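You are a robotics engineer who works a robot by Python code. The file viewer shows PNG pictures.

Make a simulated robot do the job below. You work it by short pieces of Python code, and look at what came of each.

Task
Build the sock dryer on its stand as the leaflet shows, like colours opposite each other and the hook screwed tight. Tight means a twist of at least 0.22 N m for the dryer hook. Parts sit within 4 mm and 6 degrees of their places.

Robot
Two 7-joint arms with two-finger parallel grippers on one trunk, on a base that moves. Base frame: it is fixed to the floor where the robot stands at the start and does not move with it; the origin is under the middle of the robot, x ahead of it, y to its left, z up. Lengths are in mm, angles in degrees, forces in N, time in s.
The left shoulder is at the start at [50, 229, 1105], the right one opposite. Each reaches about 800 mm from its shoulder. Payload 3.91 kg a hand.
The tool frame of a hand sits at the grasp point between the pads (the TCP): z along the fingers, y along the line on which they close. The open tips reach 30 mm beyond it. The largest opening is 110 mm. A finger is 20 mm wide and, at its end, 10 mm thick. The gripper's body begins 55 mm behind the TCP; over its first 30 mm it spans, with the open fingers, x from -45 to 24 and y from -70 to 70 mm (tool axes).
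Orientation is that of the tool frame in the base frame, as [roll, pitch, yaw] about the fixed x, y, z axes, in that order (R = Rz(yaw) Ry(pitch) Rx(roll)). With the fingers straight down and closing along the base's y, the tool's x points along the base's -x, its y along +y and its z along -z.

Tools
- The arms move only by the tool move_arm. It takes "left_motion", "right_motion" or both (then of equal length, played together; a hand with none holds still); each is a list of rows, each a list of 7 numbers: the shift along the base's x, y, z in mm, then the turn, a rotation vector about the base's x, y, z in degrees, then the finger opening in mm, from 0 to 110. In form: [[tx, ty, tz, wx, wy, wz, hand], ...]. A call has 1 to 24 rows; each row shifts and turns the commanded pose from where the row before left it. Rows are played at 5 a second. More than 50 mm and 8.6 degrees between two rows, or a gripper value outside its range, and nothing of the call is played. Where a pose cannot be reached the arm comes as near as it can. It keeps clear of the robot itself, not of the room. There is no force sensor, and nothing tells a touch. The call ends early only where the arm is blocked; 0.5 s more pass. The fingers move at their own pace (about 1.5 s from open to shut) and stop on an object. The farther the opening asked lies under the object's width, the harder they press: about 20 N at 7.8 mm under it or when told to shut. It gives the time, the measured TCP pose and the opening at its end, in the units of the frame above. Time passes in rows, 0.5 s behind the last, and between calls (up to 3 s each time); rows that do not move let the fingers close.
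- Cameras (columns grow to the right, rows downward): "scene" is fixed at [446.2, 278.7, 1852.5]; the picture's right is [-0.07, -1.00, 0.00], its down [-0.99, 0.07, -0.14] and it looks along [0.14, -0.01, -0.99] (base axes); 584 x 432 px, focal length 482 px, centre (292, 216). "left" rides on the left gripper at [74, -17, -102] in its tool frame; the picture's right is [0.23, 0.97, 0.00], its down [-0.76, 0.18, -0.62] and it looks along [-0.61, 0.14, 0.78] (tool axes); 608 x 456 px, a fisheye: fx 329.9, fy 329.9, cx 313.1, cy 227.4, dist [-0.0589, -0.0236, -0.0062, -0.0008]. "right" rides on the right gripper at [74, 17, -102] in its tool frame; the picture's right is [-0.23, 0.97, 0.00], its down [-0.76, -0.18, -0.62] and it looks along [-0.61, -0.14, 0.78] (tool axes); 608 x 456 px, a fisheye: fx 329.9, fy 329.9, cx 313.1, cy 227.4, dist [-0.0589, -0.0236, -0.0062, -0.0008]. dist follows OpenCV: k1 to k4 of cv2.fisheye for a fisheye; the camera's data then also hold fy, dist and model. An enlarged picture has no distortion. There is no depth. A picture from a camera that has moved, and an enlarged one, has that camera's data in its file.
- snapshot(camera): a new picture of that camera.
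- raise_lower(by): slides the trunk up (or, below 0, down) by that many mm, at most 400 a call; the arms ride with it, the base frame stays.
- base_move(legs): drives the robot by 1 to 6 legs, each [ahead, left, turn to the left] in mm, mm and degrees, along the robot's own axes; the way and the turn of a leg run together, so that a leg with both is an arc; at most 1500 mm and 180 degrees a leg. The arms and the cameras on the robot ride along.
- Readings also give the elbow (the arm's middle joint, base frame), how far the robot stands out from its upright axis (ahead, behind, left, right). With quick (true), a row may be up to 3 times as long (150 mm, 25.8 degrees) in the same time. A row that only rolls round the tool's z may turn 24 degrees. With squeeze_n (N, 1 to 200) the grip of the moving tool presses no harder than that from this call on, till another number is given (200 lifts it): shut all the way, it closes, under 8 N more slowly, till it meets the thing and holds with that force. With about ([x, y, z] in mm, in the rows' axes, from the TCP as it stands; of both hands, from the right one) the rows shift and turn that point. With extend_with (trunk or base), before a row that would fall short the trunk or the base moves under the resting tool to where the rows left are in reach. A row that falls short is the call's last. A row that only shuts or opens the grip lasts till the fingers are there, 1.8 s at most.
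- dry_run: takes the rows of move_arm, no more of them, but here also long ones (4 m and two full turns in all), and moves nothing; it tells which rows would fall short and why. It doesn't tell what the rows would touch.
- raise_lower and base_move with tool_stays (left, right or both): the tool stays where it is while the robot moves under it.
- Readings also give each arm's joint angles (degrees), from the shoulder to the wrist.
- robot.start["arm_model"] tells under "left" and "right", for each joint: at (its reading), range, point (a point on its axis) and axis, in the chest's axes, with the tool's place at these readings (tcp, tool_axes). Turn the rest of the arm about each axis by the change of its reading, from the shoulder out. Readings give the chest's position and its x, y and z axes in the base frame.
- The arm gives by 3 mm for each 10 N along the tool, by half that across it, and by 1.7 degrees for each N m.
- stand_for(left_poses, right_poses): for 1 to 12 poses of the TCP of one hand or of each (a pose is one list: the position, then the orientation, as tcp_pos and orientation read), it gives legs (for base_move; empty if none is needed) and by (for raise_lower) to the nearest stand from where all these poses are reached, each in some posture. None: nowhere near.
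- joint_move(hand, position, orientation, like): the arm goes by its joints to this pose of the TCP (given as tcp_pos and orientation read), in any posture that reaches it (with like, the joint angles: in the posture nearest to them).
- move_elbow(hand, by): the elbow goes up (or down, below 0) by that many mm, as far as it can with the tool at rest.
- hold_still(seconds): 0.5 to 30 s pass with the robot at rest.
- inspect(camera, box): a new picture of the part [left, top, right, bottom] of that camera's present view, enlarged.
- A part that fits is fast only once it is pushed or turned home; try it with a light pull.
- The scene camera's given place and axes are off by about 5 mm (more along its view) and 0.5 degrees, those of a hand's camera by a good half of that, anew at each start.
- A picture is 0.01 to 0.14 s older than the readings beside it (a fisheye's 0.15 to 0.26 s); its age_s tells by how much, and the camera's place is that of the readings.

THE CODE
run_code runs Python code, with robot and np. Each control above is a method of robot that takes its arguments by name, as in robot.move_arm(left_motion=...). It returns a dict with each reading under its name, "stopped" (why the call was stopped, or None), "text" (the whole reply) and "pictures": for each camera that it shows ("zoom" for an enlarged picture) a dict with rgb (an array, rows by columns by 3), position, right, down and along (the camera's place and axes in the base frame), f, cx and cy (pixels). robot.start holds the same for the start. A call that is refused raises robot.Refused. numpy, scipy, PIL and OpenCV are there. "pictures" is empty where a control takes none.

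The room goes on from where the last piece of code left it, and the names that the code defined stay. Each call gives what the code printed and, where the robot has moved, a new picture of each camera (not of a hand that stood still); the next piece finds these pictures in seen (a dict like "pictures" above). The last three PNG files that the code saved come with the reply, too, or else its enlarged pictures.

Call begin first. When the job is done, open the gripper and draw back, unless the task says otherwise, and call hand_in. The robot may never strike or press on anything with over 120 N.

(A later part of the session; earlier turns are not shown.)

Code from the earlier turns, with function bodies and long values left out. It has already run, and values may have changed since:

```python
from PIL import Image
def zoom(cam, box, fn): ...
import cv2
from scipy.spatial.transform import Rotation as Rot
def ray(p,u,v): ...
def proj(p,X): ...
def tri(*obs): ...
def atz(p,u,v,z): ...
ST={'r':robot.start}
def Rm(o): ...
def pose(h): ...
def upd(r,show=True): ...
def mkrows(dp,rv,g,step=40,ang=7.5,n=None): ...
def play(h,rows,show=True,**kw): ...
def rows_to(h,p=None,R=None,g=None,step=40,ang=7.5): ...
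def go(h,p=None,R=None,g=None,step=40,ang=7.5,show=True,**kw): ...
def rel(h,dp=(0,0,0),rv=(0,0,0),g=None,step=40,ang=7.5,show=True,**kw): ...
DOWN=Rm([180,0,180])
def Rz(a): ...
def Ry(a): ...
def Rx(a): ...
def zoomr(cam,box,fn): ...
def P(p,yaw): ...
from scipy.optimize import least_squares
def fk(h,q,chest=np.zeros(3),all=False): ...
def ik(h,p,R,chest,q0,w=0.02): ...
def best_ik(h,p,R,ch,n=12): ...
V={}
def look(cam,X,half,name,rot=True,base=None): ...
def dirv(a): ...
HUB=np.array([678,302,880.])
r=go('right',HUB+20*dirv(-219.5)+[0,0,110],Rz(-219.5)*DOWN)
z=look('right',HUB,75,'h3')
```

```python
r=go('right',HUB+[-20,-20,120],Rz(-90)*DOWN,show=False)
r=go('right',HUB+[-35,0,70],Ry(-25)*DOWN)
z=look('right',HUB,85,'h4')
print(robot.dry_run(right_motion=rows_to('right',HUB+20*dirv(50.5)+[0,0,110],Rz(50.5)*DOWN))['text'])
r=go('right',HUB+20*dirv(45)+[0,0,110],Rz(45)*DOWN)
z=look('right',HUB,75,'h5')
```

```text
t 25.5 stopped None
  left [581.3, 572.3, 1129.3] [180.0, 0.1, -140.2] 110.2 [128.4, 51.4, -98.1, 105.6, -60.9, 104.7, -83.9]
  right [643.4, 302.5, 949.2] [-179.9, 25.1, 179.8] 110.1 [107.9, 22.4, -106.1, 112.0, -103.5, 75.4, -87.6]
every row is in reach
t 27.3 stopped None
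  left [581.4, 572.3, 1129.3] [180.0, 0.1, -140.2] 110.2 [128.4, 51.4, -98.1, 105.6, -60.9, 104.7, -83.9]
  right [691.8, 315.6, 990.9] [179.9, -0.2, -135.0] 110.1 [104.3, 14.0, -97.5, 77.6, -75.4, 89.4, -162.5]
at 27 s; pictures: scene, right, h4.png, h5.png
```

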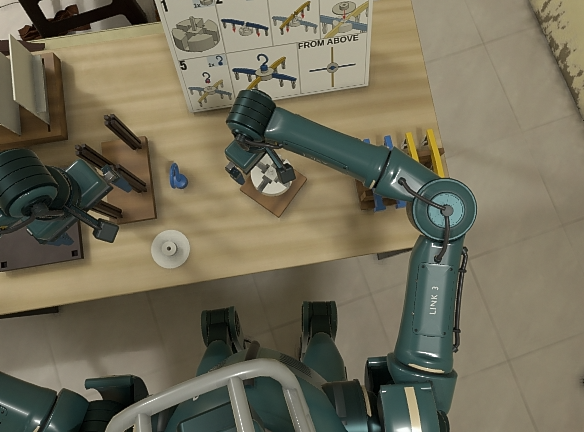

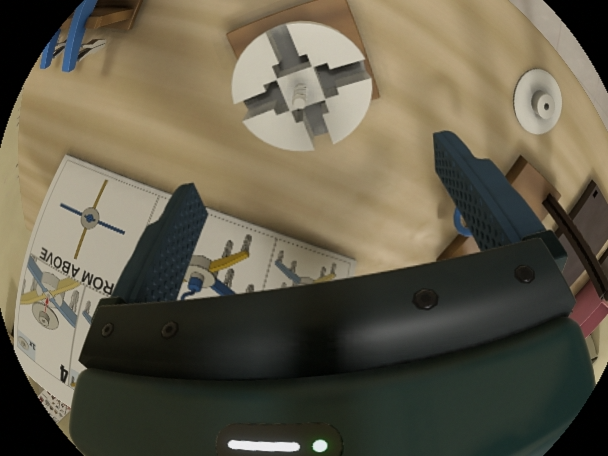

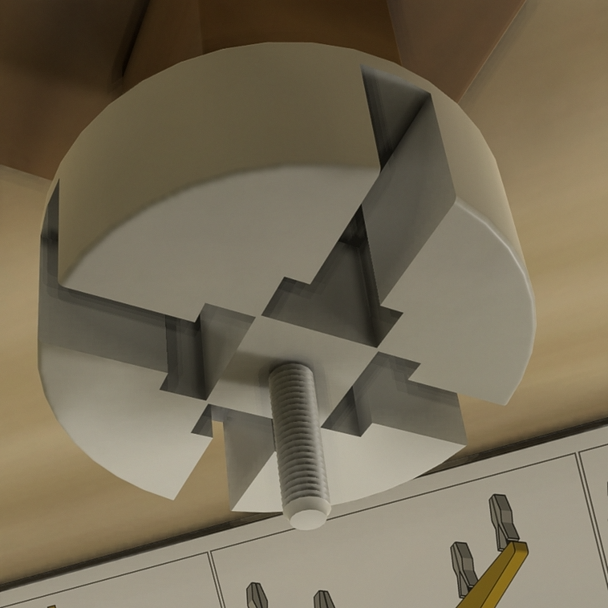

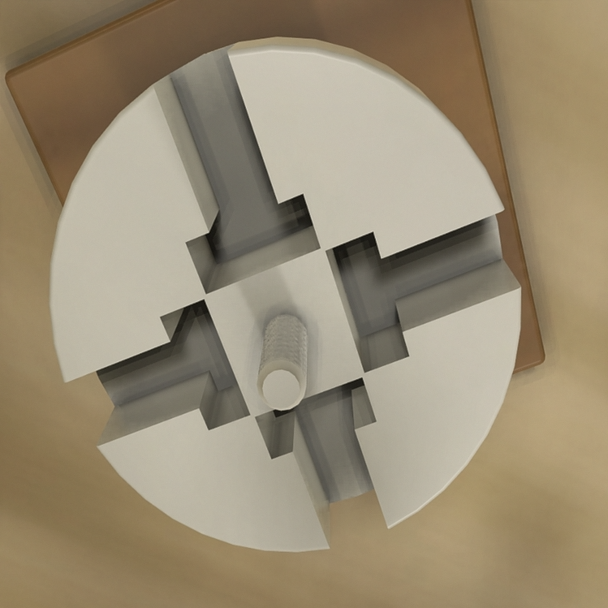

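```python
obs={
'h1':{0:{'O-':(309,587),'O+':(370,573),'T-':(259,482),'T+':(369,457),'N+':(347,462)},
      1:{'O-':(529,335),'O+':(521,250),'T+':(387,253),'N+':(391,282),'T-':(409,392),'I-':(363,402),'I+':(340,265)},
      2:{'O-':(257,33),'O+':(177,57),'T-':(320,201),'N-':(293,208),'T+':(192,235),'I-':(331,262),'I+':(208,294)},
      3:{'O-':(50,370),'O+':(78,445),'T-':(158,312),'T+':(198,443),'I-':(206,300),'I+':(241,432)},'S':(276,388)},
'h2':{3:{'O-':(322,589),'O+':(382,580),'T-':(283,497),'T+':(388,481),'N+':(367,484)},
      0:{'O-':(540,387),'O+':(538,315),'T+':(416,309),'N+':(419,335),'T-':(428,427),'I+':(370,317),'I-':(384,434)},
      1:{'T-':(358,262),'N-':(332,266),'T+':(238,283),'I-':(364,315),'I+':(248,333)},
      2:{'O-':(94,388),'O+':(116,455),'T-':(200,346),'N-':(205,372),'T+':(227,459),'I-':(246,338),'I+':(268,453)},'S':(313,442)},
'h3':{2:{'O-':(334,570),'O+':(394,558),'T-':(292,475),'T+':(400,454),'N+':(378,459)},
      3:{'O-':(556,349),'O+':(553,274),'T+':(426,274),'N+':(430,299),'T-':(441,397),'I+':(379,283),'I-':(395,405)},
      0:{'T-':(366,226),'N-':(339,231),'T+':(243,252),'I-':(373,280),'I+':(254,305)},
      1:{'O-':(99,369),'O+':(120,436),'T-':(206,320),'T+':(235,437),'I-':(252,311),'I+':(278,429)},'S':(326,411)},
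'h5':{1:{'O-':(329,548),'O+':(389,528),'T-':(272,459),'T+':(376,422),'N+':(355,429)},
      2:{'O-':(521,289),'O+':(503,211),'T+':(373,232),'N+':(381,259),'T-':(409,356),'I+':(326,250),'I-':(365,372)},
      3:{'T-':(303,194),'N-':(279,203),'T+':(185,242),'I-':(320,249),'I+':(205,293)},
      0:{'O-':(64,382),'O+':(97,445),'T-':(160,318),'T+':(209,431),'I-':(204,299),'I+':(250,415)},'S':(281,388)},
'h4':{2:{'O+':(381,169),'O-':(457,199),'T+':(285,277),'N+':(310,284),'T-':(403,312),'N-':(381,305),'F+':(361,65),'F-':(431,93)},
      3:{'O-':(58,285),'T-':(205,303),'N-':(197,322),'T+':(160,389)},
      0:{'O-':(174,500),'O+':(232,512),'T-':(192,433)},
      1:{'O+':(506,405),'O-':(466,445),'T+':(421,363),'N+':(409,380),'T-':(360,436),'N-':(372,422)},'S':(308,520)}}
def corr(p,c,dv=None):
    # c: camera correction (shift mm, rotvec deg) in tool axes; dv: per-view correction in base axes
    q=dict(p); Rt=p['tcp'][1]
    dR=Rot.from_rotvec(Rt.apply(c[3:6]),degrees=True)
    pos=np.array(p['position'])+Rt.apply(c[:3])
    if dv is not None:
        d2=Rot.from_rotvec(dv[3:],degrees=True); pos=p['tcp'][0]+d2.apply(pos-p['tcp'][0])+dv[:3]; dR=d2*dR
    q['position']=pos
    for k in('right','down','along'): q[k]=dR.apply(np.array(p[k],float))
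    return q
def hubpt(x,k,n):
    cx,cy,cz,a0,Ro,w,W,r1,r2,dep,sh=x[:11]
    s=1 if n[1]=='+' else -1
    r,t,z={'O':(Ro,w/2,0),'N':(r2,w/2,0),'T':(r2,W/2,0),'I':(r1,W/2,0),'F':(Ro,w/2,-dep)}[n[0]]
    return np.array([cx,cy,cz])+r*dirv(a0+90*k)+s*t*dirv(a0+90*k+90)+[0,0,z]
names=list(obs)
def res(x,ret=False):
    out=[]
    for i,nm in enumerate(names):
        p=corr(V[nm],x[11:17],x[17+6*i:23+6*i])
        for k,d in obs[nm].items():
            if k=='S': out+=list(proj(p,[x[0],x[1],x[2]+x[10]])[0]-d)
            else:
                for n,uv in d.items(): out+=list(proj(p,hubpt(x,k,n))[0]-uv)
    if ret: return np.array(out)
    pv=x[17:].reshape(-1,6)/np.array([.3,.3,.3,.07,.07,.07])
    return np.r_[out,x[11:14]/3,x[14:17]/.3,pv.ravel()]
x0=np.r_[678,302,880,-39.5,42,12,20,11,18,22,30,np.zeros(6+6*len(names))]
s=least_squares(res,x0,loss='soft_l1')
X=s.x; print('hub',X[:11].round(2)); print('cam',X[11:17].round(2)); print(X[17:].reshape(-1,6).round(2)); print('rms',res(X,True).std(),np.abs(res(X,True)).max())
print('sd',np.sqrt(np.diag(np.linalg.inv(s.jac.T@s.jac)))[:17].round(2))
```

```text
hub [675.31 298.76 892.67 -40.88  43.02  13.11  22.11  11.84  20.64  24.32
  30.41]
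cam [-3.1   0.61 -1.01 -0.04  0.17  0.38]
[[-0.37 -0.54  0.2  -0.02  0.05  0.  ]
 [ 0.37  0.69 -0.28  0.04 -0.03  2.89]
 [-0.34 -0.56  0.57 -0.02  0.    1.27]
 [ 0.59  1.22 -1.73  0.08 -0.06 -1.8 ]
 [-0.04 -0.04  0.07  0.1   0.01 -1.95]]
rms 0.8077522133886683 3.659200593179264
sd [0.33 0.4  1.46 0.4  0.43 0.15 0.22 0.13 0.21 0.44 0.39 0.82 0.76 2.69
 0.13 0.14 0.4 ]
at 27 s; pictures: none, as the robot has not moved
```

```python
def settle(t=0.8,show=False): return upd(robot.hold_still(seconds=t),show)
HUB=np.array([675.3,298.8,892.7])
settle(); z=look('right',HUB,78,'g5')
go('right',HUB+[-35,0,60],Ry(-25)*DOWN,show=False); settle(); z=look('right',HUB,90,'g4')
go('right',HUB+25*dirv(-41)+[0,0,100],Rz(-41)*DOWN,show=False); settle(); z=look('right',HUB,78,'g1')
go('right',HUB+25*dirv(-131)+[0,0,100],Rz(-131)*DOWN,show=False); settle(); z=look('right',HUB,78,'g2')
go('right',HUB+25*dirv(-221)+[0,0,100],Rz(-221)*DOWN,show=False); settle(); z=look('right',HUB,78,'g3')
go('right',HUB+5*dirv(-221)+[0,0,200],Rz(-221)*DOWN,show=False); settle(); z=look('right',HUB,58,'g6')
go('right',HUB+[-10,-20,100],Rz(-90)*DOWN,show=False)
go('right',HUB+[-10,-30,75],Rz(-90)*Ry(20)*DOWN,show=False); settle(show=True); z=look('right',HUB,90,'g7')
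from scipy.ndimage import gaussian_filter,map_coordinates
def hubedges(x):
    E=[]
    for k in range(4):
        for a,b in [('O+','N+'),('O-','N-'),('N+','T+'),('N-','T-'),('T+','I+'),('T-','I-'),('I+','I-')]:
            E.append((hubpt(x,k,a),hubpt(x,k,b)))
    return E
def draw(p,E,col=(255,0,0),img=None):
    im=np.ascontiguousarray(p['rgb'].copy() if img is None else img)
    for a,b in E:
        uv=proj(p,np.linspace(a,b,6))
        cv2.polylines(im,[np.round(uv*16).astype(np.int32)],False,col,1,cv2.LINE_AA,4)
    return im
G=['g1','g2','g3','g4','g5','g6','g7']
def mosaic(ims,fn,cols=2):
    ims=[np.pad(i,((0,608-i.shape[0]),(0,608-i.shape[1]),(0,0))) for i in ims]
    while len(ims)%cols: ims.append(np.zeros_like(ims[0]))
    Image.fromarray(np.vstack([np.hstack(ims[i:i+cols]) for i in range(0,len(ims),cols)])).save(fn)
ims=[draw(corr(V[n],X[11:17]),hubedges(X)) for n in G]
mosaic(ims[:4],'m1.png');mosaic(ims[4:],'m2.png')
```

```text
t 48.4 stopped None
  left [581.3, 572.2, 1129.3] [180.0, 0.1, -140.2] 110.2 [128.4, 51.5, -98.1, 105.6, -60.9, 104.6, -83.9]
  right [666.2, 269.1, 968.2] [179.7, -19.8, 90.0] 110.1 [102.1, 35.0, -99.2, 96.6, -70.4, 69.4, -31.5]
at 48 s; pictures: scene, right, g7.png, m1.png, m2.png
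```

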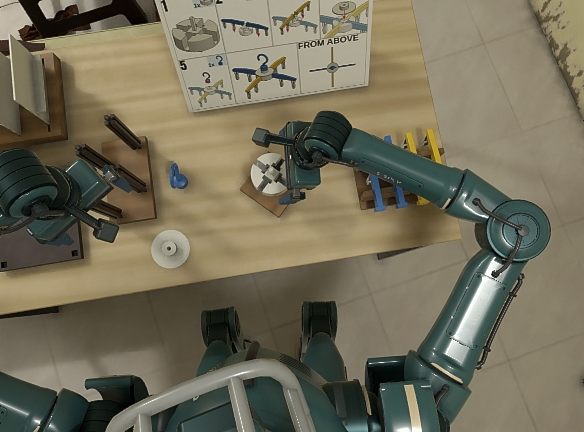

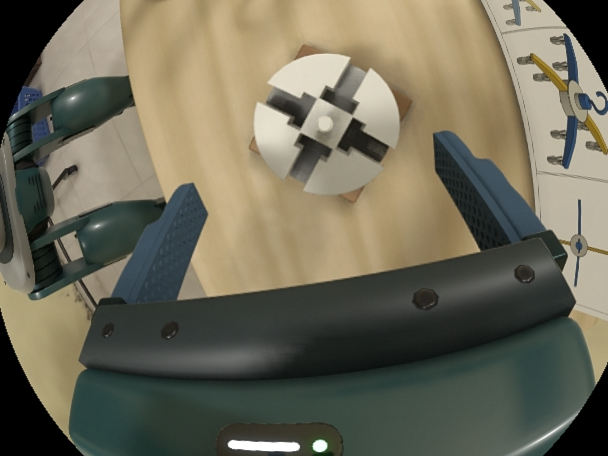

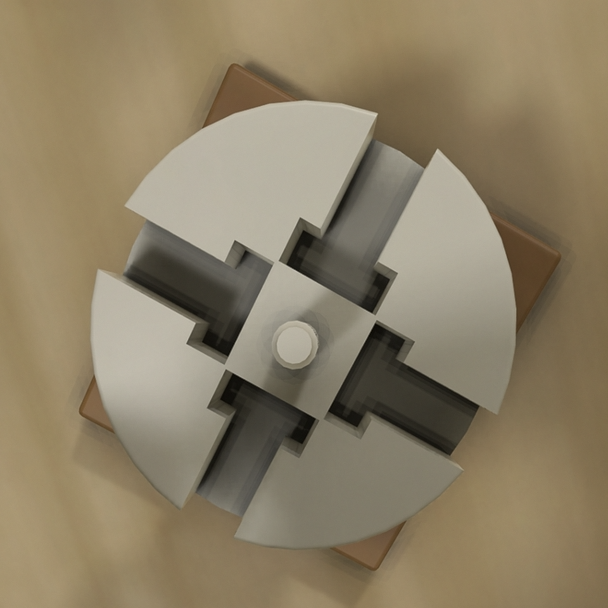

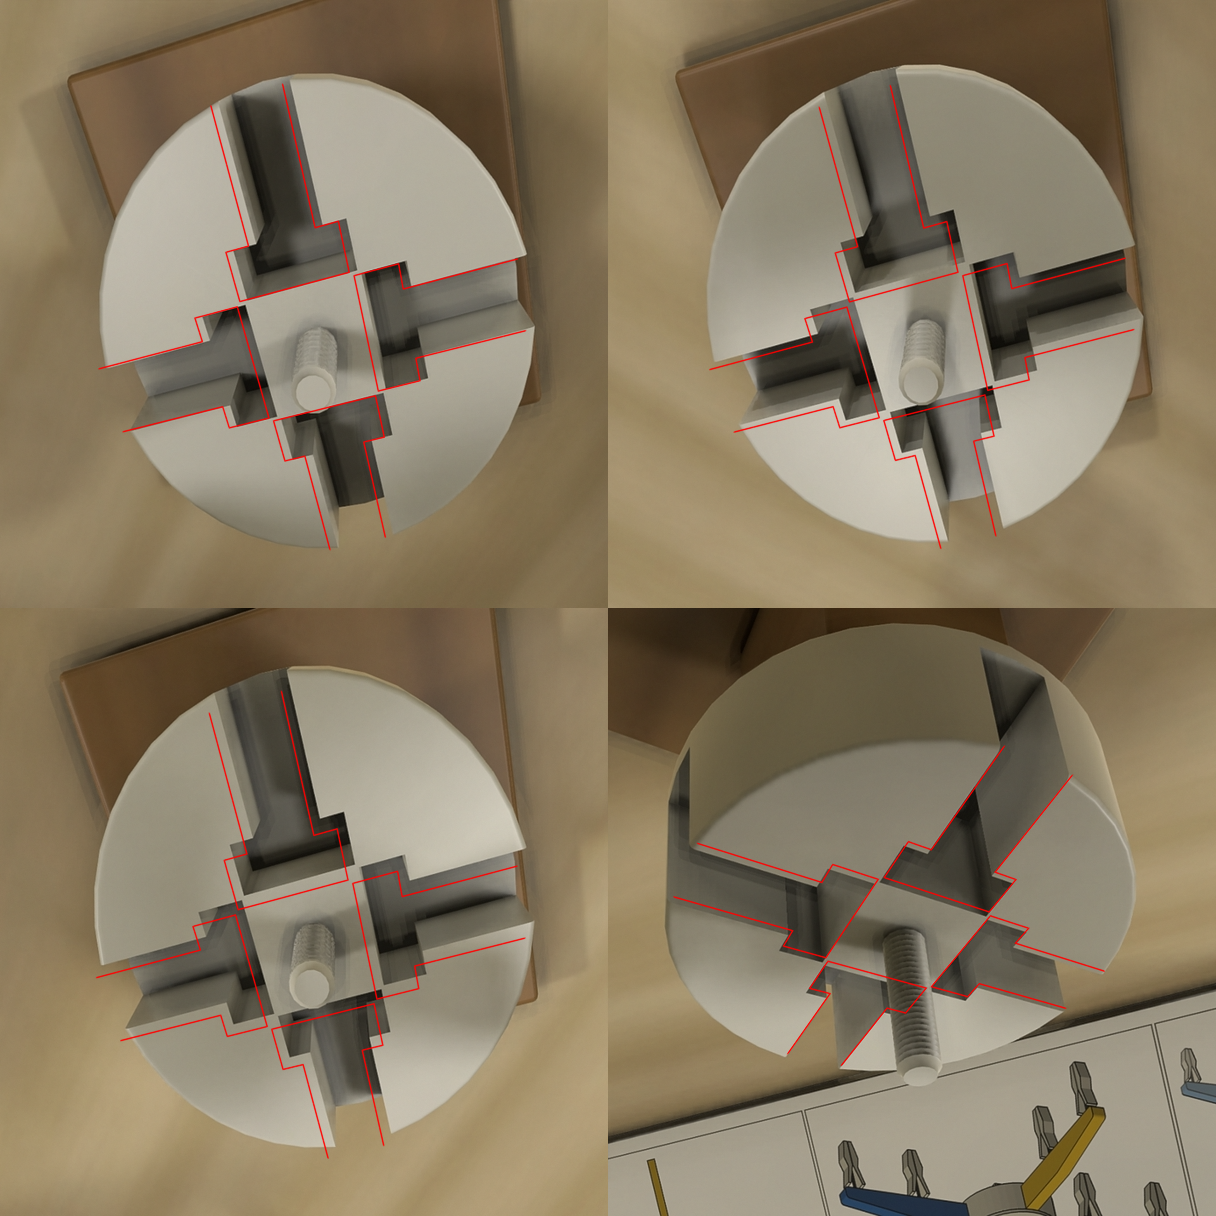

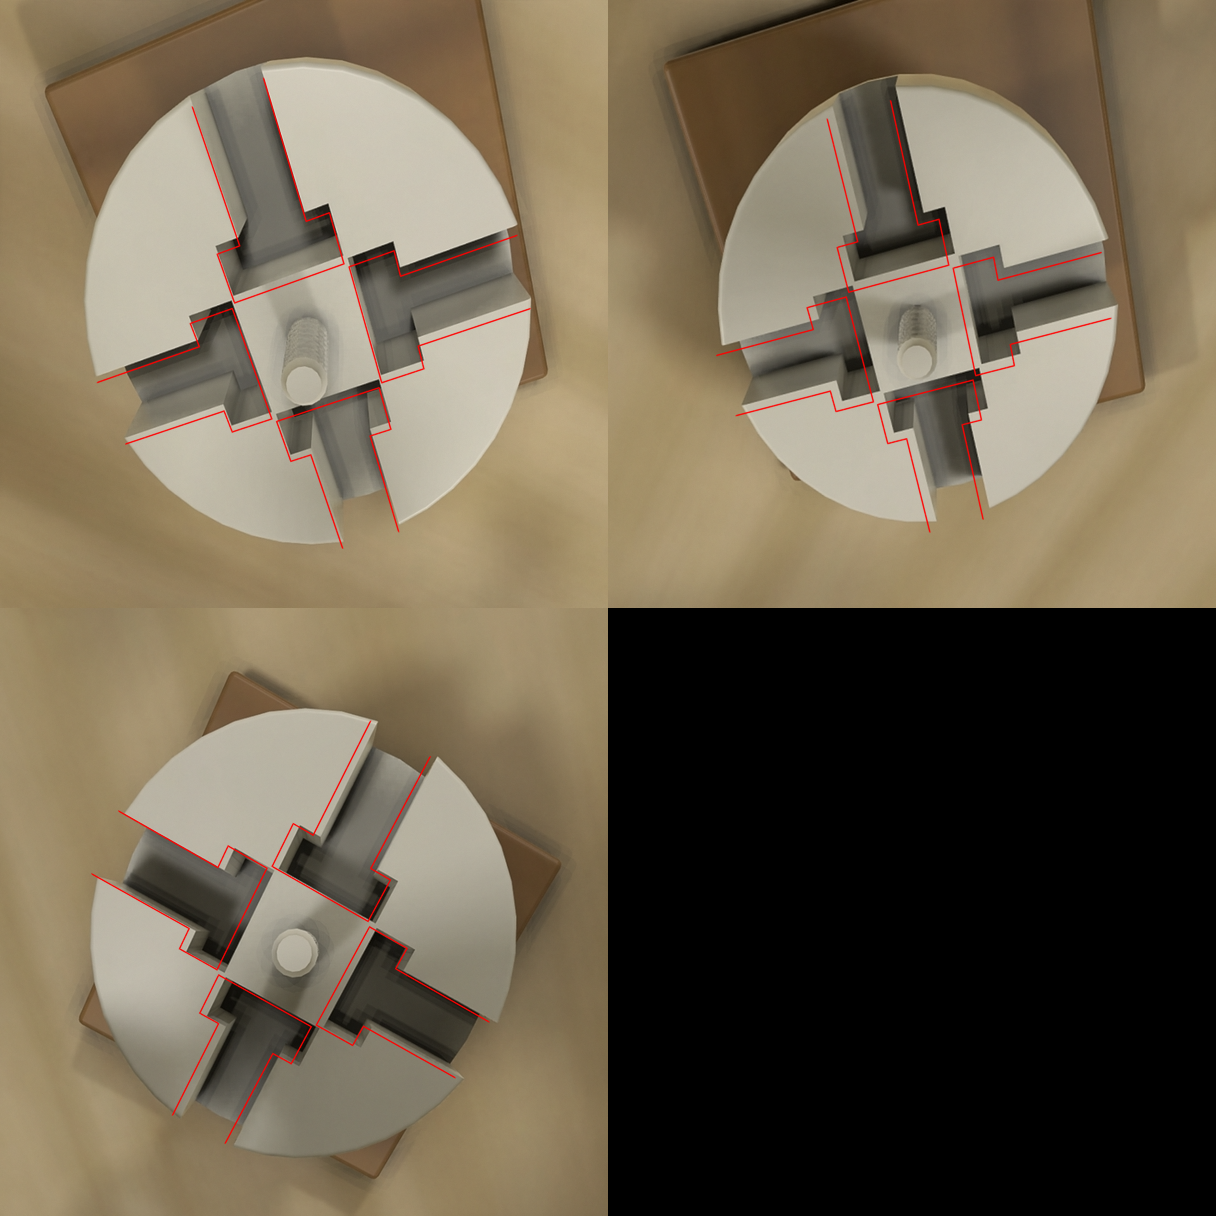

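```python
def gray(p): return gaussian_filter(p['rgb'].astype(float).mean(2),0.8)
def hub_samples(x,ks=range(4)):
    # (k,a,b,frac, inward normal in 3D)
    S=[]
    for k in ks:
        er=dirv(x[3]+90*k); et=dirv(x[3]+90*k+90)
        for a,b,n,m in [('O+','N+',-et,8),('O-','N-',et,8),('N+','T+',-er,2),('N-','T-',-er,2),('T+','I+',-et,3),('T-','I-',et,3),('I+','I-',er,6)]:
            for f in (np.arange(m)+1)/(m+1): S.append((k,a,b,f,n))
    return S
def spt(x,s): return hubpt(x,s[0],s[1])*(1-s[3])+hubpt(x,s[0],s[2])*s[3]
def hub_meas(p,x,search=22,mask=None,thr=4):
    g=gray(p); S=hub_samples(x)
    P3=np.array([spt(x,s) for s in S]); uv=proj(p,P3)
    tg=proj(p,np.array([spt(x,(s[0],s[1],s[2],s[3]+.01)) for s in S]))-uv
    nn=np.stack([-tg[:,1],tg[:,0]],1); nn/=np.linalg.norm(nn,axis=1)[:,None]
    sg=np.sign(((proj(p,P3+np.array([s[4] for s in S]))-uv)*nn).sum(1)); nn*=sg[:,None]
    def I(q): return map_coordinates(g,[q[...,1],q[...,0]],order=1,mode='nearest')
    best=(-1e9,0,0)
    for dx in range(-search,search+1):
        for dy in range(-search,search+1):
            q=uv+[dx,dy]; sc=np.clip(I(q-1.5*nn)-I(q+1.5*nn),-25,25).sum()
            if sc>best[0]: best=(sc,dx,dy)
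    q=uv+best[1:]; ts=np.arange(-4,4.01,.25); M=[]
    for i,s in enumerate(S):
        if not(5<q[i,0]<g.shape[1]-5 and 5<q[i,1]<g.shape[0]-5): continue
        if mask is not None and mask[int(q[i,1]),int(q[i,0])]: continue
        l=q[i]+ts[:,None]*nn[i]; d=I(l-.75*nn[i])-I(l+.75*nn[i]); j=d.argmax()
        if d[j]>thr and 0<j<len(ts)-1: M.append((s,l[j],nn[i]))
    return M
MM={n:hub_meas(corr(V[n],X[11:17]),X) for n in G}
print({n:len(m) for n,m in MM.items()})
def res2(x,ret=False):
    out=[]
    for i,n in enumerate(G):
        p=corr(V[n],x[11:17],x[17+6*i:23+6*i]); M=MM[n]
        C={(k,a):hubpt(x,k,a) for k in range(4) for a in('O+','O-','N+','N-','T+','T-','I+','I-')}
        P3=np.array([C[s[0],s[1]]*(1-s[3])+C[s[0],s[2]]*s[3] for s,_,_ in M])
        out+=list(((proj(p,P3)-np.array([m[1] for m in M]))*np.array([m[2] for m in M])).sum(1))
    if ret: return np.array(out)
    pv=x[17:].reshape(-1,6)/np.array([.3,.3,.3,.07,.07,.07])
    return np.r_[np.array(out),x[11:14]/3,x[14:17]/.3,pv.ravel(),x[[4,9,10]]-X[[4,9,10]]]
s=least_squares(res2,np.r_[X[:17],np.zeros(6*len(G))],loss='soft_l1')
X2=s.x; print('hub',X2[:11].round(2)); print('cam',X2[11:17].round(2)); print(X2[17:].reshape(-1,6).round(2)); print('rms',res2(X2,True).std())
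print('sd',np.sqrt(np.diag(np.linalg.inv(s.jac.T@s.jac)))[:17].round(2))
ims=[draw(corr(V[n],X2[11:17]),hubedges(X2)) for n in G]
mosaic(ims[:4],'m1.png')
```

```text
{'g1': 123, 'g2': 126, 'g3': 128, 'g4': 123, 'g5': 128, 'g6': 128, 'g7': 124}
hub [675.78 297.79 892.36 -39.9   43.    12.77  21.8   11.58  20.32  24.32
  30.41]
cam [-4.64 -1.56  2.99 -0.05  0.12 -0.25]
[[-0.52 -0.51 -0.02 -0.02  0.02 -0.01]
 [-0.16 -0.87 -0.39 -0.03  0.01 -0.02]
 [ 0.01  0.27  0.13  0.01  0.   -0.03]
 [ 0.04  0.67 -0.97  0.01  0.01  0.06]
 [-0.06  0.02  0.32  0.    0.01  0.03]
 [ 0.25  0.   -0.04 -0.   -0.04  0.  ]
 [ 0.34  0.04  0.44  0.01 -0.02 -0.  ]]
rms 0.5564567501663472
sd [0.17 0.2  0.83 0.29 0.98 0.08 0.13 0.07 0.12 1.   1.   0.5  0.54 1.33
 0.11 0.1  0.3 ]
at 48 s; pictures: m1.png
```

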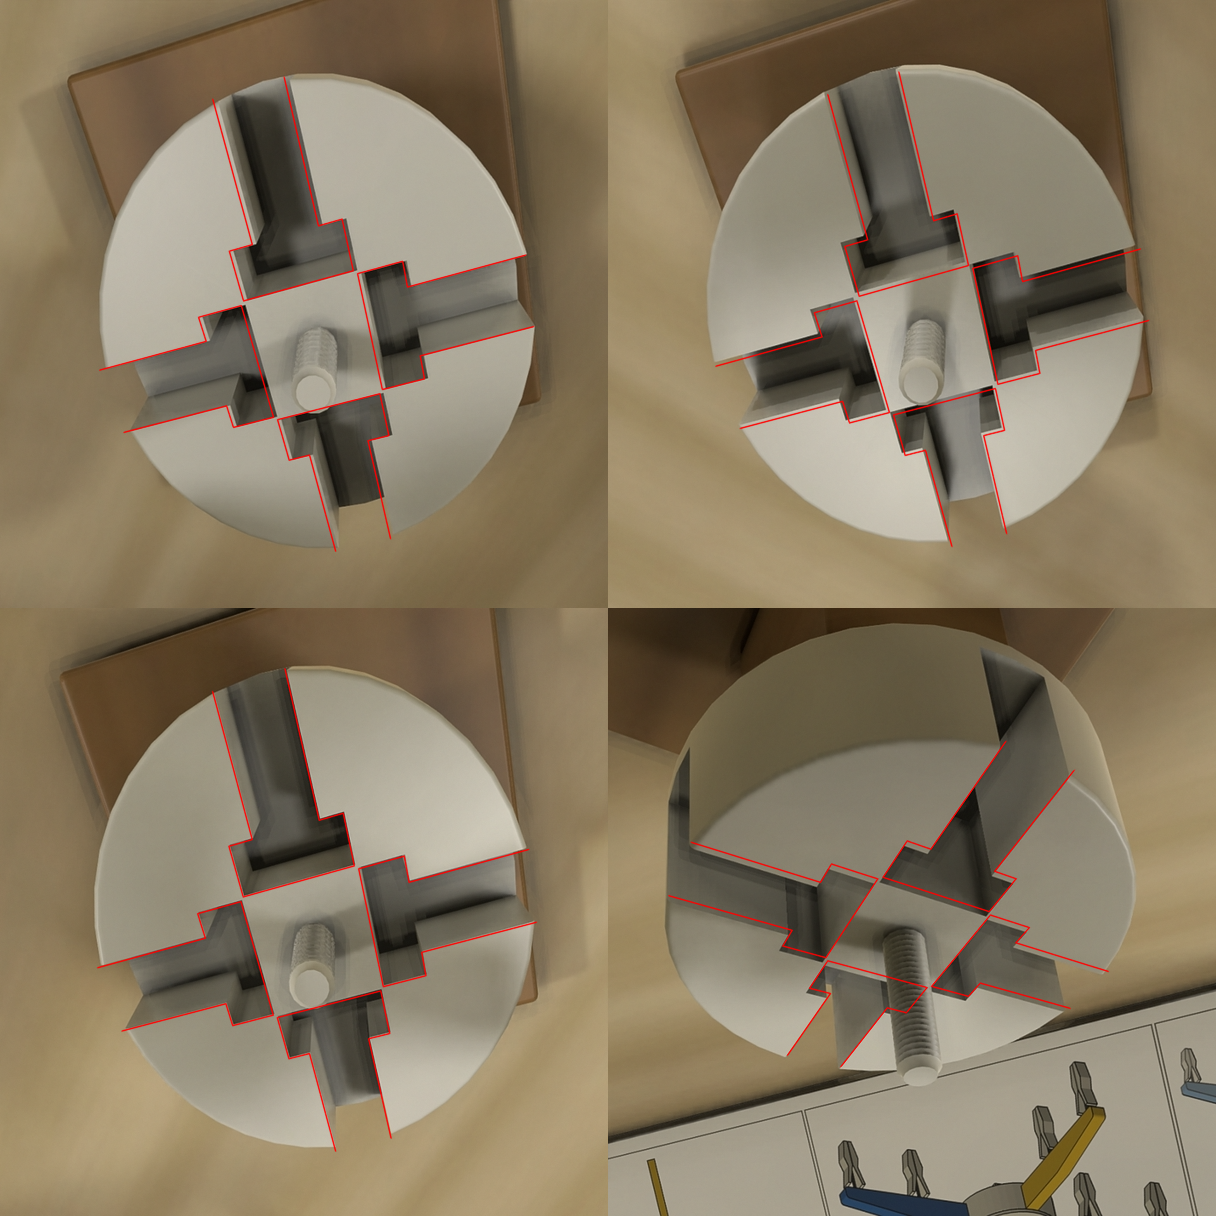

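```python
CC={'right':X2[11:17].copy(),'left':np.zeros(6)}
HX=X2[:11].copy(); HUB=HX[:3].copy()
def C(n): 
    p=V[n]; return corr(p,CC[p['cam']]) if p['cam']!='scene' else p
go('right',[660,200,1010],Rz(-30)*DOWN,show=False)
go('right',[640,70,960],Rz(7)*DOWN,show=False); settle(show=True)
z=look('right',[660,70,850],130,'a1')
z=look('right',[595,70,850],60,'a1z')
```

```text
t 52.8 stopped None
  left [581.3, 572.2, 1129.4] [180.0, 0.1, -140.2] 110.2 [128.6, 51.3, -98.0, 105.4, -60.8, 104.8, -84.0]
  right [638.7, 69.5, 961.5] [179.8, 0.0, -173.2] 110.1 [103.7, 57.4, -98.9, 104.9, -82.1, 90.6, -140.0]
at 53 s; pictures: scene, right, a1.png, a1z.png
```

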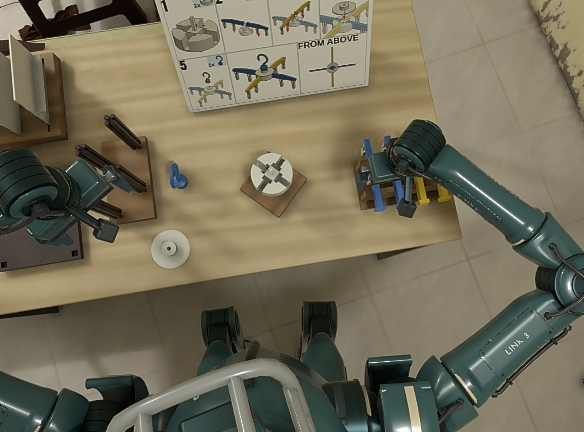

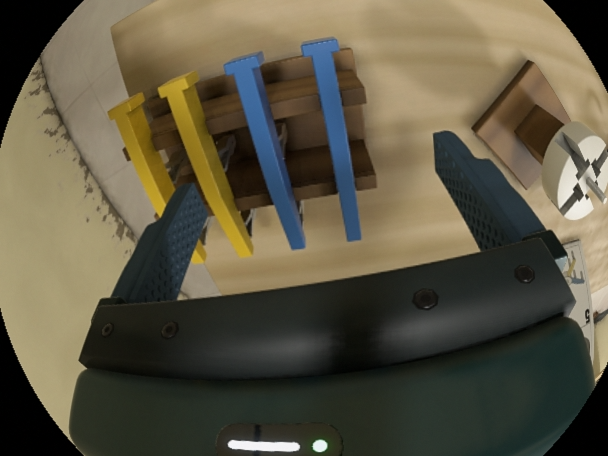

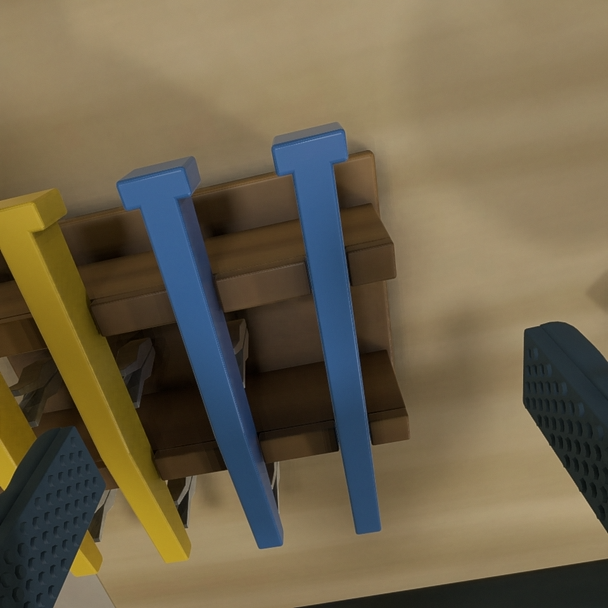

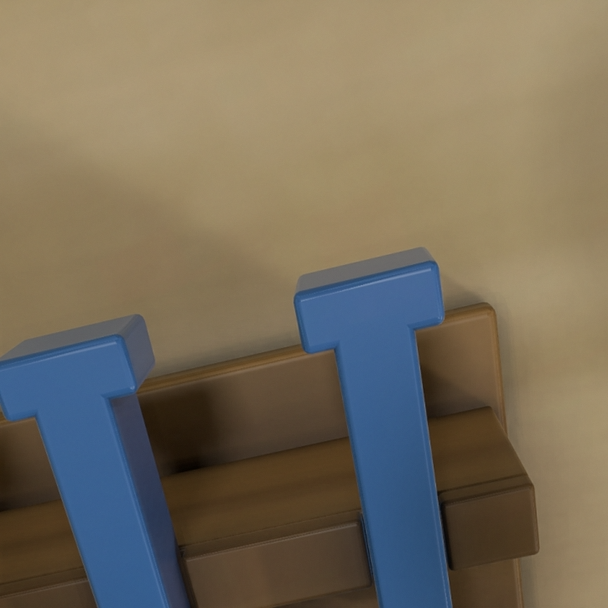

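```python
go('right',[665,115,935],Rz(-83)*Ry(-25)*DOWN,show=False); settle(show=True)
z=look('right',[665,90,835],120,'a2')
z=look('right',[610,85,840],55,'a2z')
go('right',[600,20,960],Rz(7)*Ry(-15)*DOWN,show=False); settle(show=True)
z=look('right',[630,25,850],120,'a3')
```

```text
t 56.5 stopped None
  left [581.3, 572.2, 1129.3] [180.0, 0.1, -140.2] 110.2 [128.8, 51.2, -97.9, 105.0, -60.6, 105.1, -84.1]
  right [665.8, 114.2, 934.0] [-179.9, 25.0, 97.2] 110.1 [103.5, 36.2, -107.0, 99.7, -95.4, 99.9, -36.2]
t 60.3 stopped None
  left [581.4, 572.2, 1129.3] [180.0, 0.1, -140.2] 110.2 [128.6, 51.3, -98.0, 105.2, -60.7, 104.9, -84.0]
  right [599.6, 22.7, 960.2] [179.8, 15.0, -173.4] 110.1 [111.4, 76.7, -105.7, 122.5, -92.5, 79.9, -140.8]
at 60 s; pictures: scene, right, a2.png, a2z.png, a3.png
```

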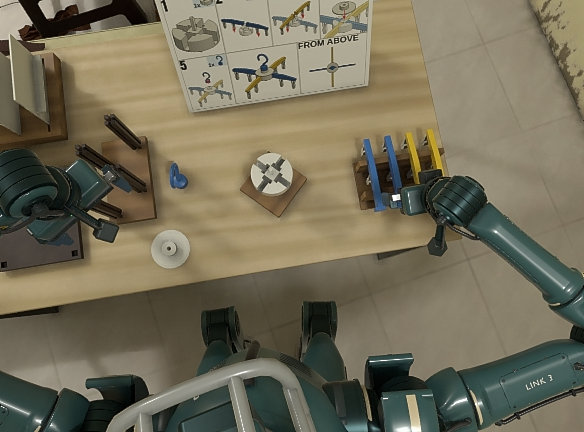

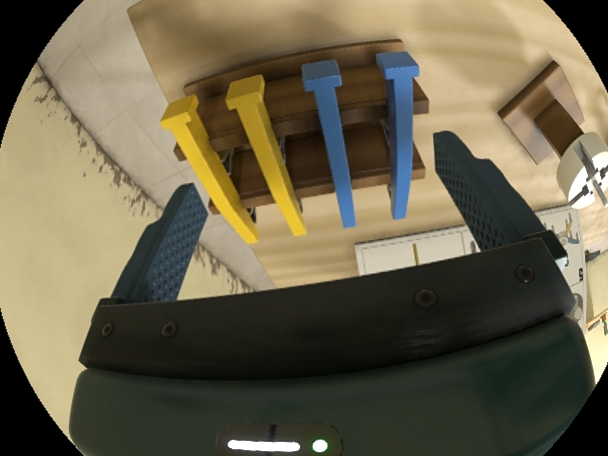

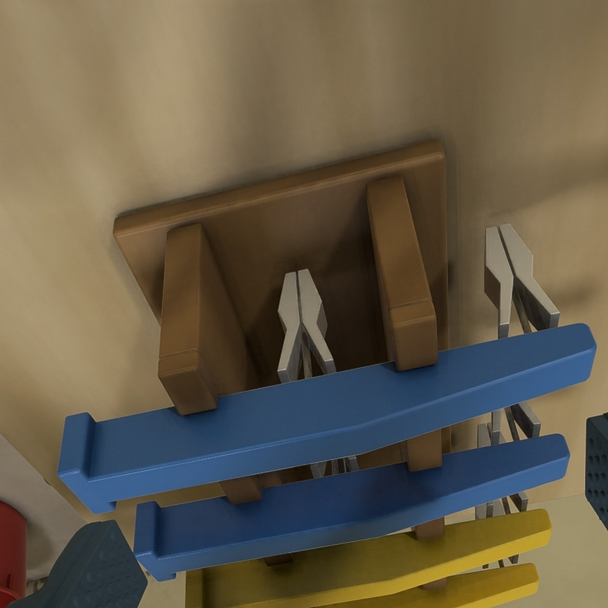

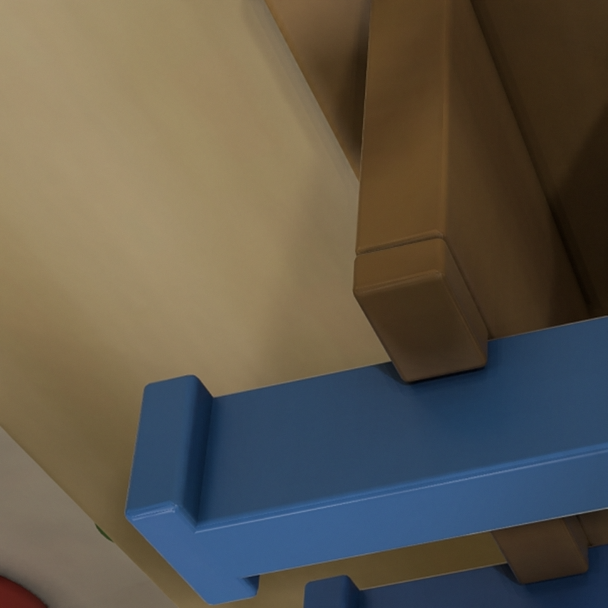

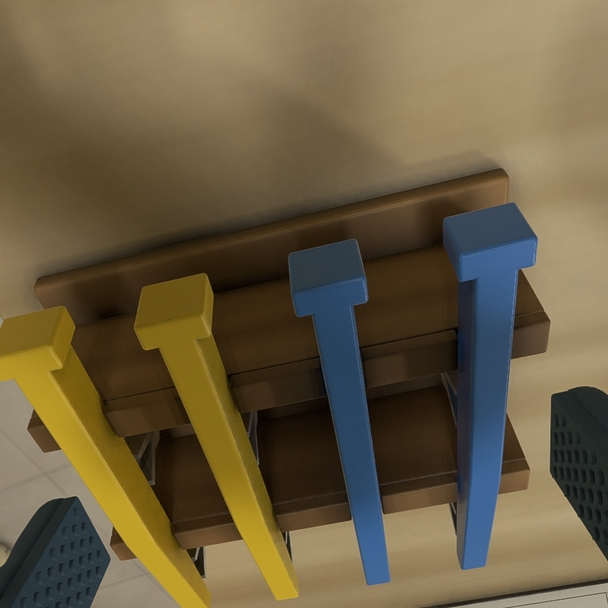

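```python
def T(*o): return tri(*[(C(n),u,v) for n,u,v in o])
print('B1 end-',T(('a1z',294,293),('a2z',210,606),('a3',457,254)))
print('B1 end+',T(('a1z',439,261),('a2z',124,516),('a3',538,236)))
print('B1 sh+',T(('a1z',445,323),('a2z',176,505),('a3',535,266)))
print('B1 sh-',T(('a1z',302,353),('a2z',258,596),('a3',459,283)))
print('B1 bot+',T(('a1z',426,246),('a2z',144,384),('a3',515,202)))
print('B1 tip+',T(('a1',381,531),('a2',597,347),('a3',485,566)))
print('B1 tip-',T(('a1',356,535),('a2',589,379),('a3',461,569)))
print('B2 end-',T(('a1',116,182),('a3',292,291)),'end+',T(('a1',184,167),('a3',366,277),('a2',134,556)))
print('B2 tip',T(('a1',271,547),('a3',378,584),('a2',567,468)))
print('Y1 end+',T(('a1',35,202),('a3',202,312)),'tip',T(('a1',177,561),('a3',287,599),('a2',549,538)))
print('bar1 top near',T(('a1z',534,484),('a2z',352,293)),'far',T(('a1z',540,553),('a2z',442,274)))
print('bar2 top near',T(('a1',408,414),('a2',392,322)),'far',T(('a1',410,439),('a2',436,316)))
print('rack base corner',T(('a1',374,151),('a2',113,232),('a3',508,177)))
def onplane(p,u,v,P0,n):
    o,d=ray(p,u,v); return o+d*((np.array(P0)-o)@n)/(d@n)
```

```text
B1 end- (array([587.6,  68.2, 873.4]), [0.4, 0.7, 0.6])
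B1 end+ (array([585.9,  88.9, 873.6]), [0.5, 0.6, 0.4])
B1 sh+ (array([593.3,  89.5, 873.8]), [0.6, 0.9, 0.4])
B1 sh- (array([595.1,  69. , 873.7]), [0.6, 1.0, 0.5])
B1 bot+ (array([586. ,  88.8, 851.2]), [0.4, 0.8, 0.4])
B1 tip+ (array([742.5,  97.9, 861.5]), [0.8, 0.7, 0.1])
B1 tip- (array([743.4,  86.5, 861.4]), [1.0, 0.6, 0.4])
B2 end- (array([592. ,  22.9, 873.4]), [0.2, 0.2]) end+ (array([590.2,  43.4, 874.2]), [0.3, 0.1, 0.4])
B2 tip (array([746.5,  46.5, 862.2]), [0.4, 0.1, 0.5])
Y1 end+ (array([594.7,  -2.6, 872.9]), [0.1, 0.1]) tip (array([750. ,   1.2, 862.7]), [0.4, 0.1, 0.5])
bar1 top near (array([620.5, 104.6, 857.6]), [0.7, 0.7]) far (array([631.9, 105.6, 857.6]), [0.6, 0.6])
bar2 top near (array([686.1, 110.4, 856.1]), [0.8, 0.8]) far (array([697.5, 111.2, 857. ]), [0.7, 0.7])
rack base corner (array([602.9, 105.5, 789.6]), [0.1, 0.7, 0.8])
at 60 s; pictures: none, as the robot has not moved
```

```python
def goto(h,p,R,g=None,n=2,tol=0.7,show=True,**kw):
    go(h,p,R,g,show=False,**kw); settle(0.6)
    for i in range(n):
        p0,R0=pose(h)
        if np.linalg.norm(p0-p)<tol and (R*R0.inv()).magnitude()<np.radians(.3): break
        go(h,p,R,show=False); settle(0.6)
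    if show: upd(ST['r'])
B1=np.array([586.75,78.55,873.6]); 
goto('right',B1+63*dirv(5)+[0,0,45],Rz(5)*DOWN,30)
for d in [(0,0,0),(0,0,0),(0.5,0,0),(0.5,0,0),(-1,0,0),(0,0,-2),(0,0,-2)]:
    rel('right',d,show=False); a=pose('right')[0]; settle(0.6); print(d,a,pose('right')[0],ST['r']['right_orientation'],ST['r']['chest position'])
z=look('right',B1+50*dirv(5),120,'b1')
```

```text
t 64.3 stopped None
  left [581.3, 572.2, 1129.3] [180.0, 0.1, -140.2] 110.2 [128.6, 51.3, -98.0, 105.2, -60.7, 104.9, -84.0]
  right [649.7, 84.7, 917.8] [-179.8, -0.1, -174.8] 30.2 [103.4, 53.5, -106.6, 103.3, -83.6, 82.7, -137.1]
(0, 0, 0) [649.7  84.7 917.8] [649.7  84.7 917.9] [-179.8, -0.1, -174.8] [190.2, 343.1, 1104.5]
(0, 0, 0) [649.7  84.7 917.9] [649.7  84.7 917.9] [-179.8, -0.1, -174.8] [190.2, 343.1, 1104.5]
(0.5, 0, 0) [647.3  82.7 919.6] [647.4  82.7 919.7] [-179.8, -0.1, -174.8] [190.2, 343.1, 1104.5]
(0.5, 0, 0) [647.3  82.8 919.7] [647.3  82.8 919.7] [-179.8, -0.1, -174.8] [190.2, 343.1, 1104.5]
(-1, 0, 0) [647.3  82.8 919.7] [647.3  82.8 919.7] [-179.8, -0.1, -174.8] [190.2, 343.1, 1104.5]
(0, 0, -2) [648.4  83.7 917.7] [648.3  83.7 917.7] [-179.8, -0.1, -174.8] [190.2, 343.1, 1104.5]
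(0, 0, -2) [649.1  82.8 915.9] [649.1  82.8 915.8] [-179.8, -0.1, -174.8] [190.2, 343.1, 1104.5]
at 71 s; pictures: scene, right, b1.png
```

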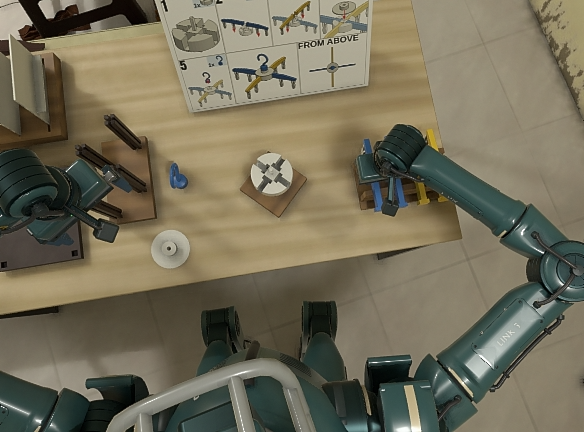

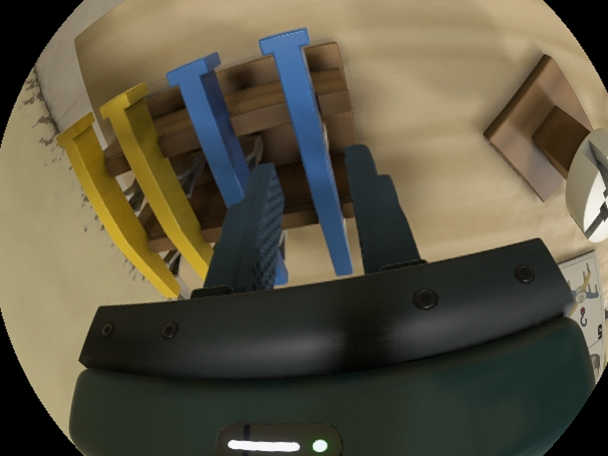

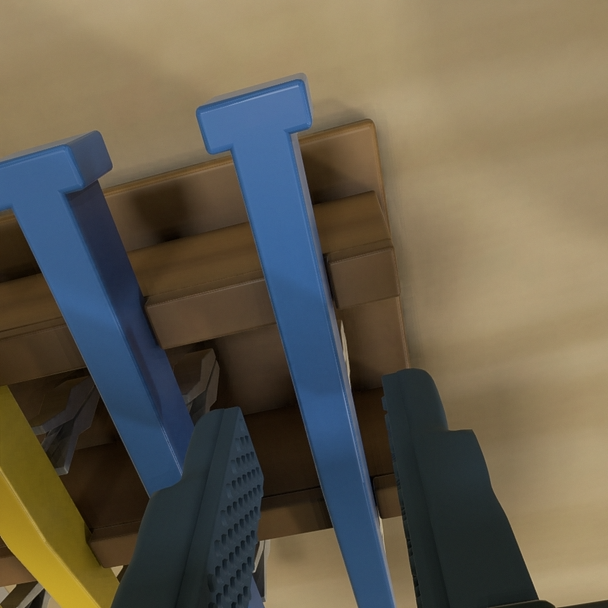

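```python
def ortho(p,c,half,sc,yaw=0):
    # top view of plane z=c[2]; picture up = direction yaw, picture right = yaw-90
    n=int(2*half*sc); a=(np.arange(n)-(n-1)/2)/sc
    U,W=np.meshgrid(a,a)
    P3=np.array(c)+U.reshape(-1,1)*dirv(yaw-90)-W.reshape(-1,1)*dirv(yaw)
    uv=proj(p,P3).astype(np.float32).reshape(n,n,2)
    return cv2.remap(p['rgb'],uv[...,0],uv[...,1],cv2.INTER_LINEAR)
box=[245,10,345,110]
def zz(): 
    z=robot.inspect(camera='right',box=box)['pictures']['zoom']; z['tcp']=pose('right'); return z
z0=zz(); p0=corr(z0,CC['right'])
def blue(im): im=im.astype(np.float32); return cv2.GaussianBlur(np.clip((im[...,2]-im[...,0])/30,0,1),(0,0),1.5)
o0=blue(ortho(p0,B1+8*dirv(5),18,10))
cum=np.zeros(3)
for d in [(0.5,0,0),(0.5,0,0),(0.5,0,0),(-0.5,0,0),(-1,0,0),(0,0.3,0),(0,0.3,0),(0,0.3,0),(0,-0.3,0),(0,-0.6,0),(3,0,0),(-3,0,0),(0,0,0)]:
    rel('right',d,show=False); settle(0.6); z=zz(); q=dict(p0); q['rgb']=z['rgb']
    o=blue(ortho(q,B1+8*dirv(5),18,10)); Wm=np.eye(2,3,dtype=np.float32)
    cv2.findTransformECC(o0,o,Wm,cv2.MOTION_TRANSLATION); cum+=d
    print(cum.round(1),'true',np.round([Wm[1,2]/10,Wm[0,2]/10],2),'read',(pose('right')[0]-z0['tcp'][0]).round(1),'cam',(z['position']-z0['position']).round(1))
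```

```text
[0.5 0.  0. ] true [0.03 0.05] read [0.  0.1 0. ] cam [0.  0.1 0. ]
[1. 0. 0.] true [1.02 0.03] read [ 1.8 -0.3 -0.6] cam [ 1.   0.2 -0.1]
[1.5 0.  0. ] true [ 1.03 -0.01] read [ 1.8 -0.3 -0.6] cam [ 1.   0.1 -0.1]
[1. 0. 0.] true [0.06 0.01] read [0.8 1.4 0.7] cam [-0.1 -0.9 -1.5]
[0. 0. 0.] true [-0.94  0.07] read [-0.5  0.1  0.2] cam [-1.4  0.1 -0.2]
[0.  0.3 0. ] true [-0.91  0.07] read [-0.5  0.2  0.1] cam [-1.4  0.1 -0.2]
[0.  0.6 0. ] true [-0.8   1.03] read [-1.1  1.6  0.7] cam [0.1 2.2 0.4]
[0.  0.9 0. ] true [-0.84  1.07] read [-1.1  1.6  0.6] cam [0.  2.2 0.4]
[0.  0.6 0. ] true [-0.83  1.03] read [-1.1  1.6  0.6] cam [0.  2.1 0.4]
[ 0. -0.  0.] true [-0.92 -0.36] read [-0.6 -0.1 -0.8] cam [-0.9 -0.3 -0.4]
[ 3. -0.  0.] true [ 2.11 -0.45] read [ 2.1  0.  -0.1] cam [ 2.7 -1.  -0.2]
[ 0. -0.  0.] true [-0.57 -0.39] read [-0.9 -0.7  1. ] cam [ 0.3 -1.  -0.9]
[ 0. -0.  0.] true [-0.53 -0.28] read [-0.9 -0.6  0.9] cam [ 0.3 -0.9 -1. ]
at 84 s; pictures: scene, 148_zoom.png, 151_zoom.png, 154_zoom.png
```

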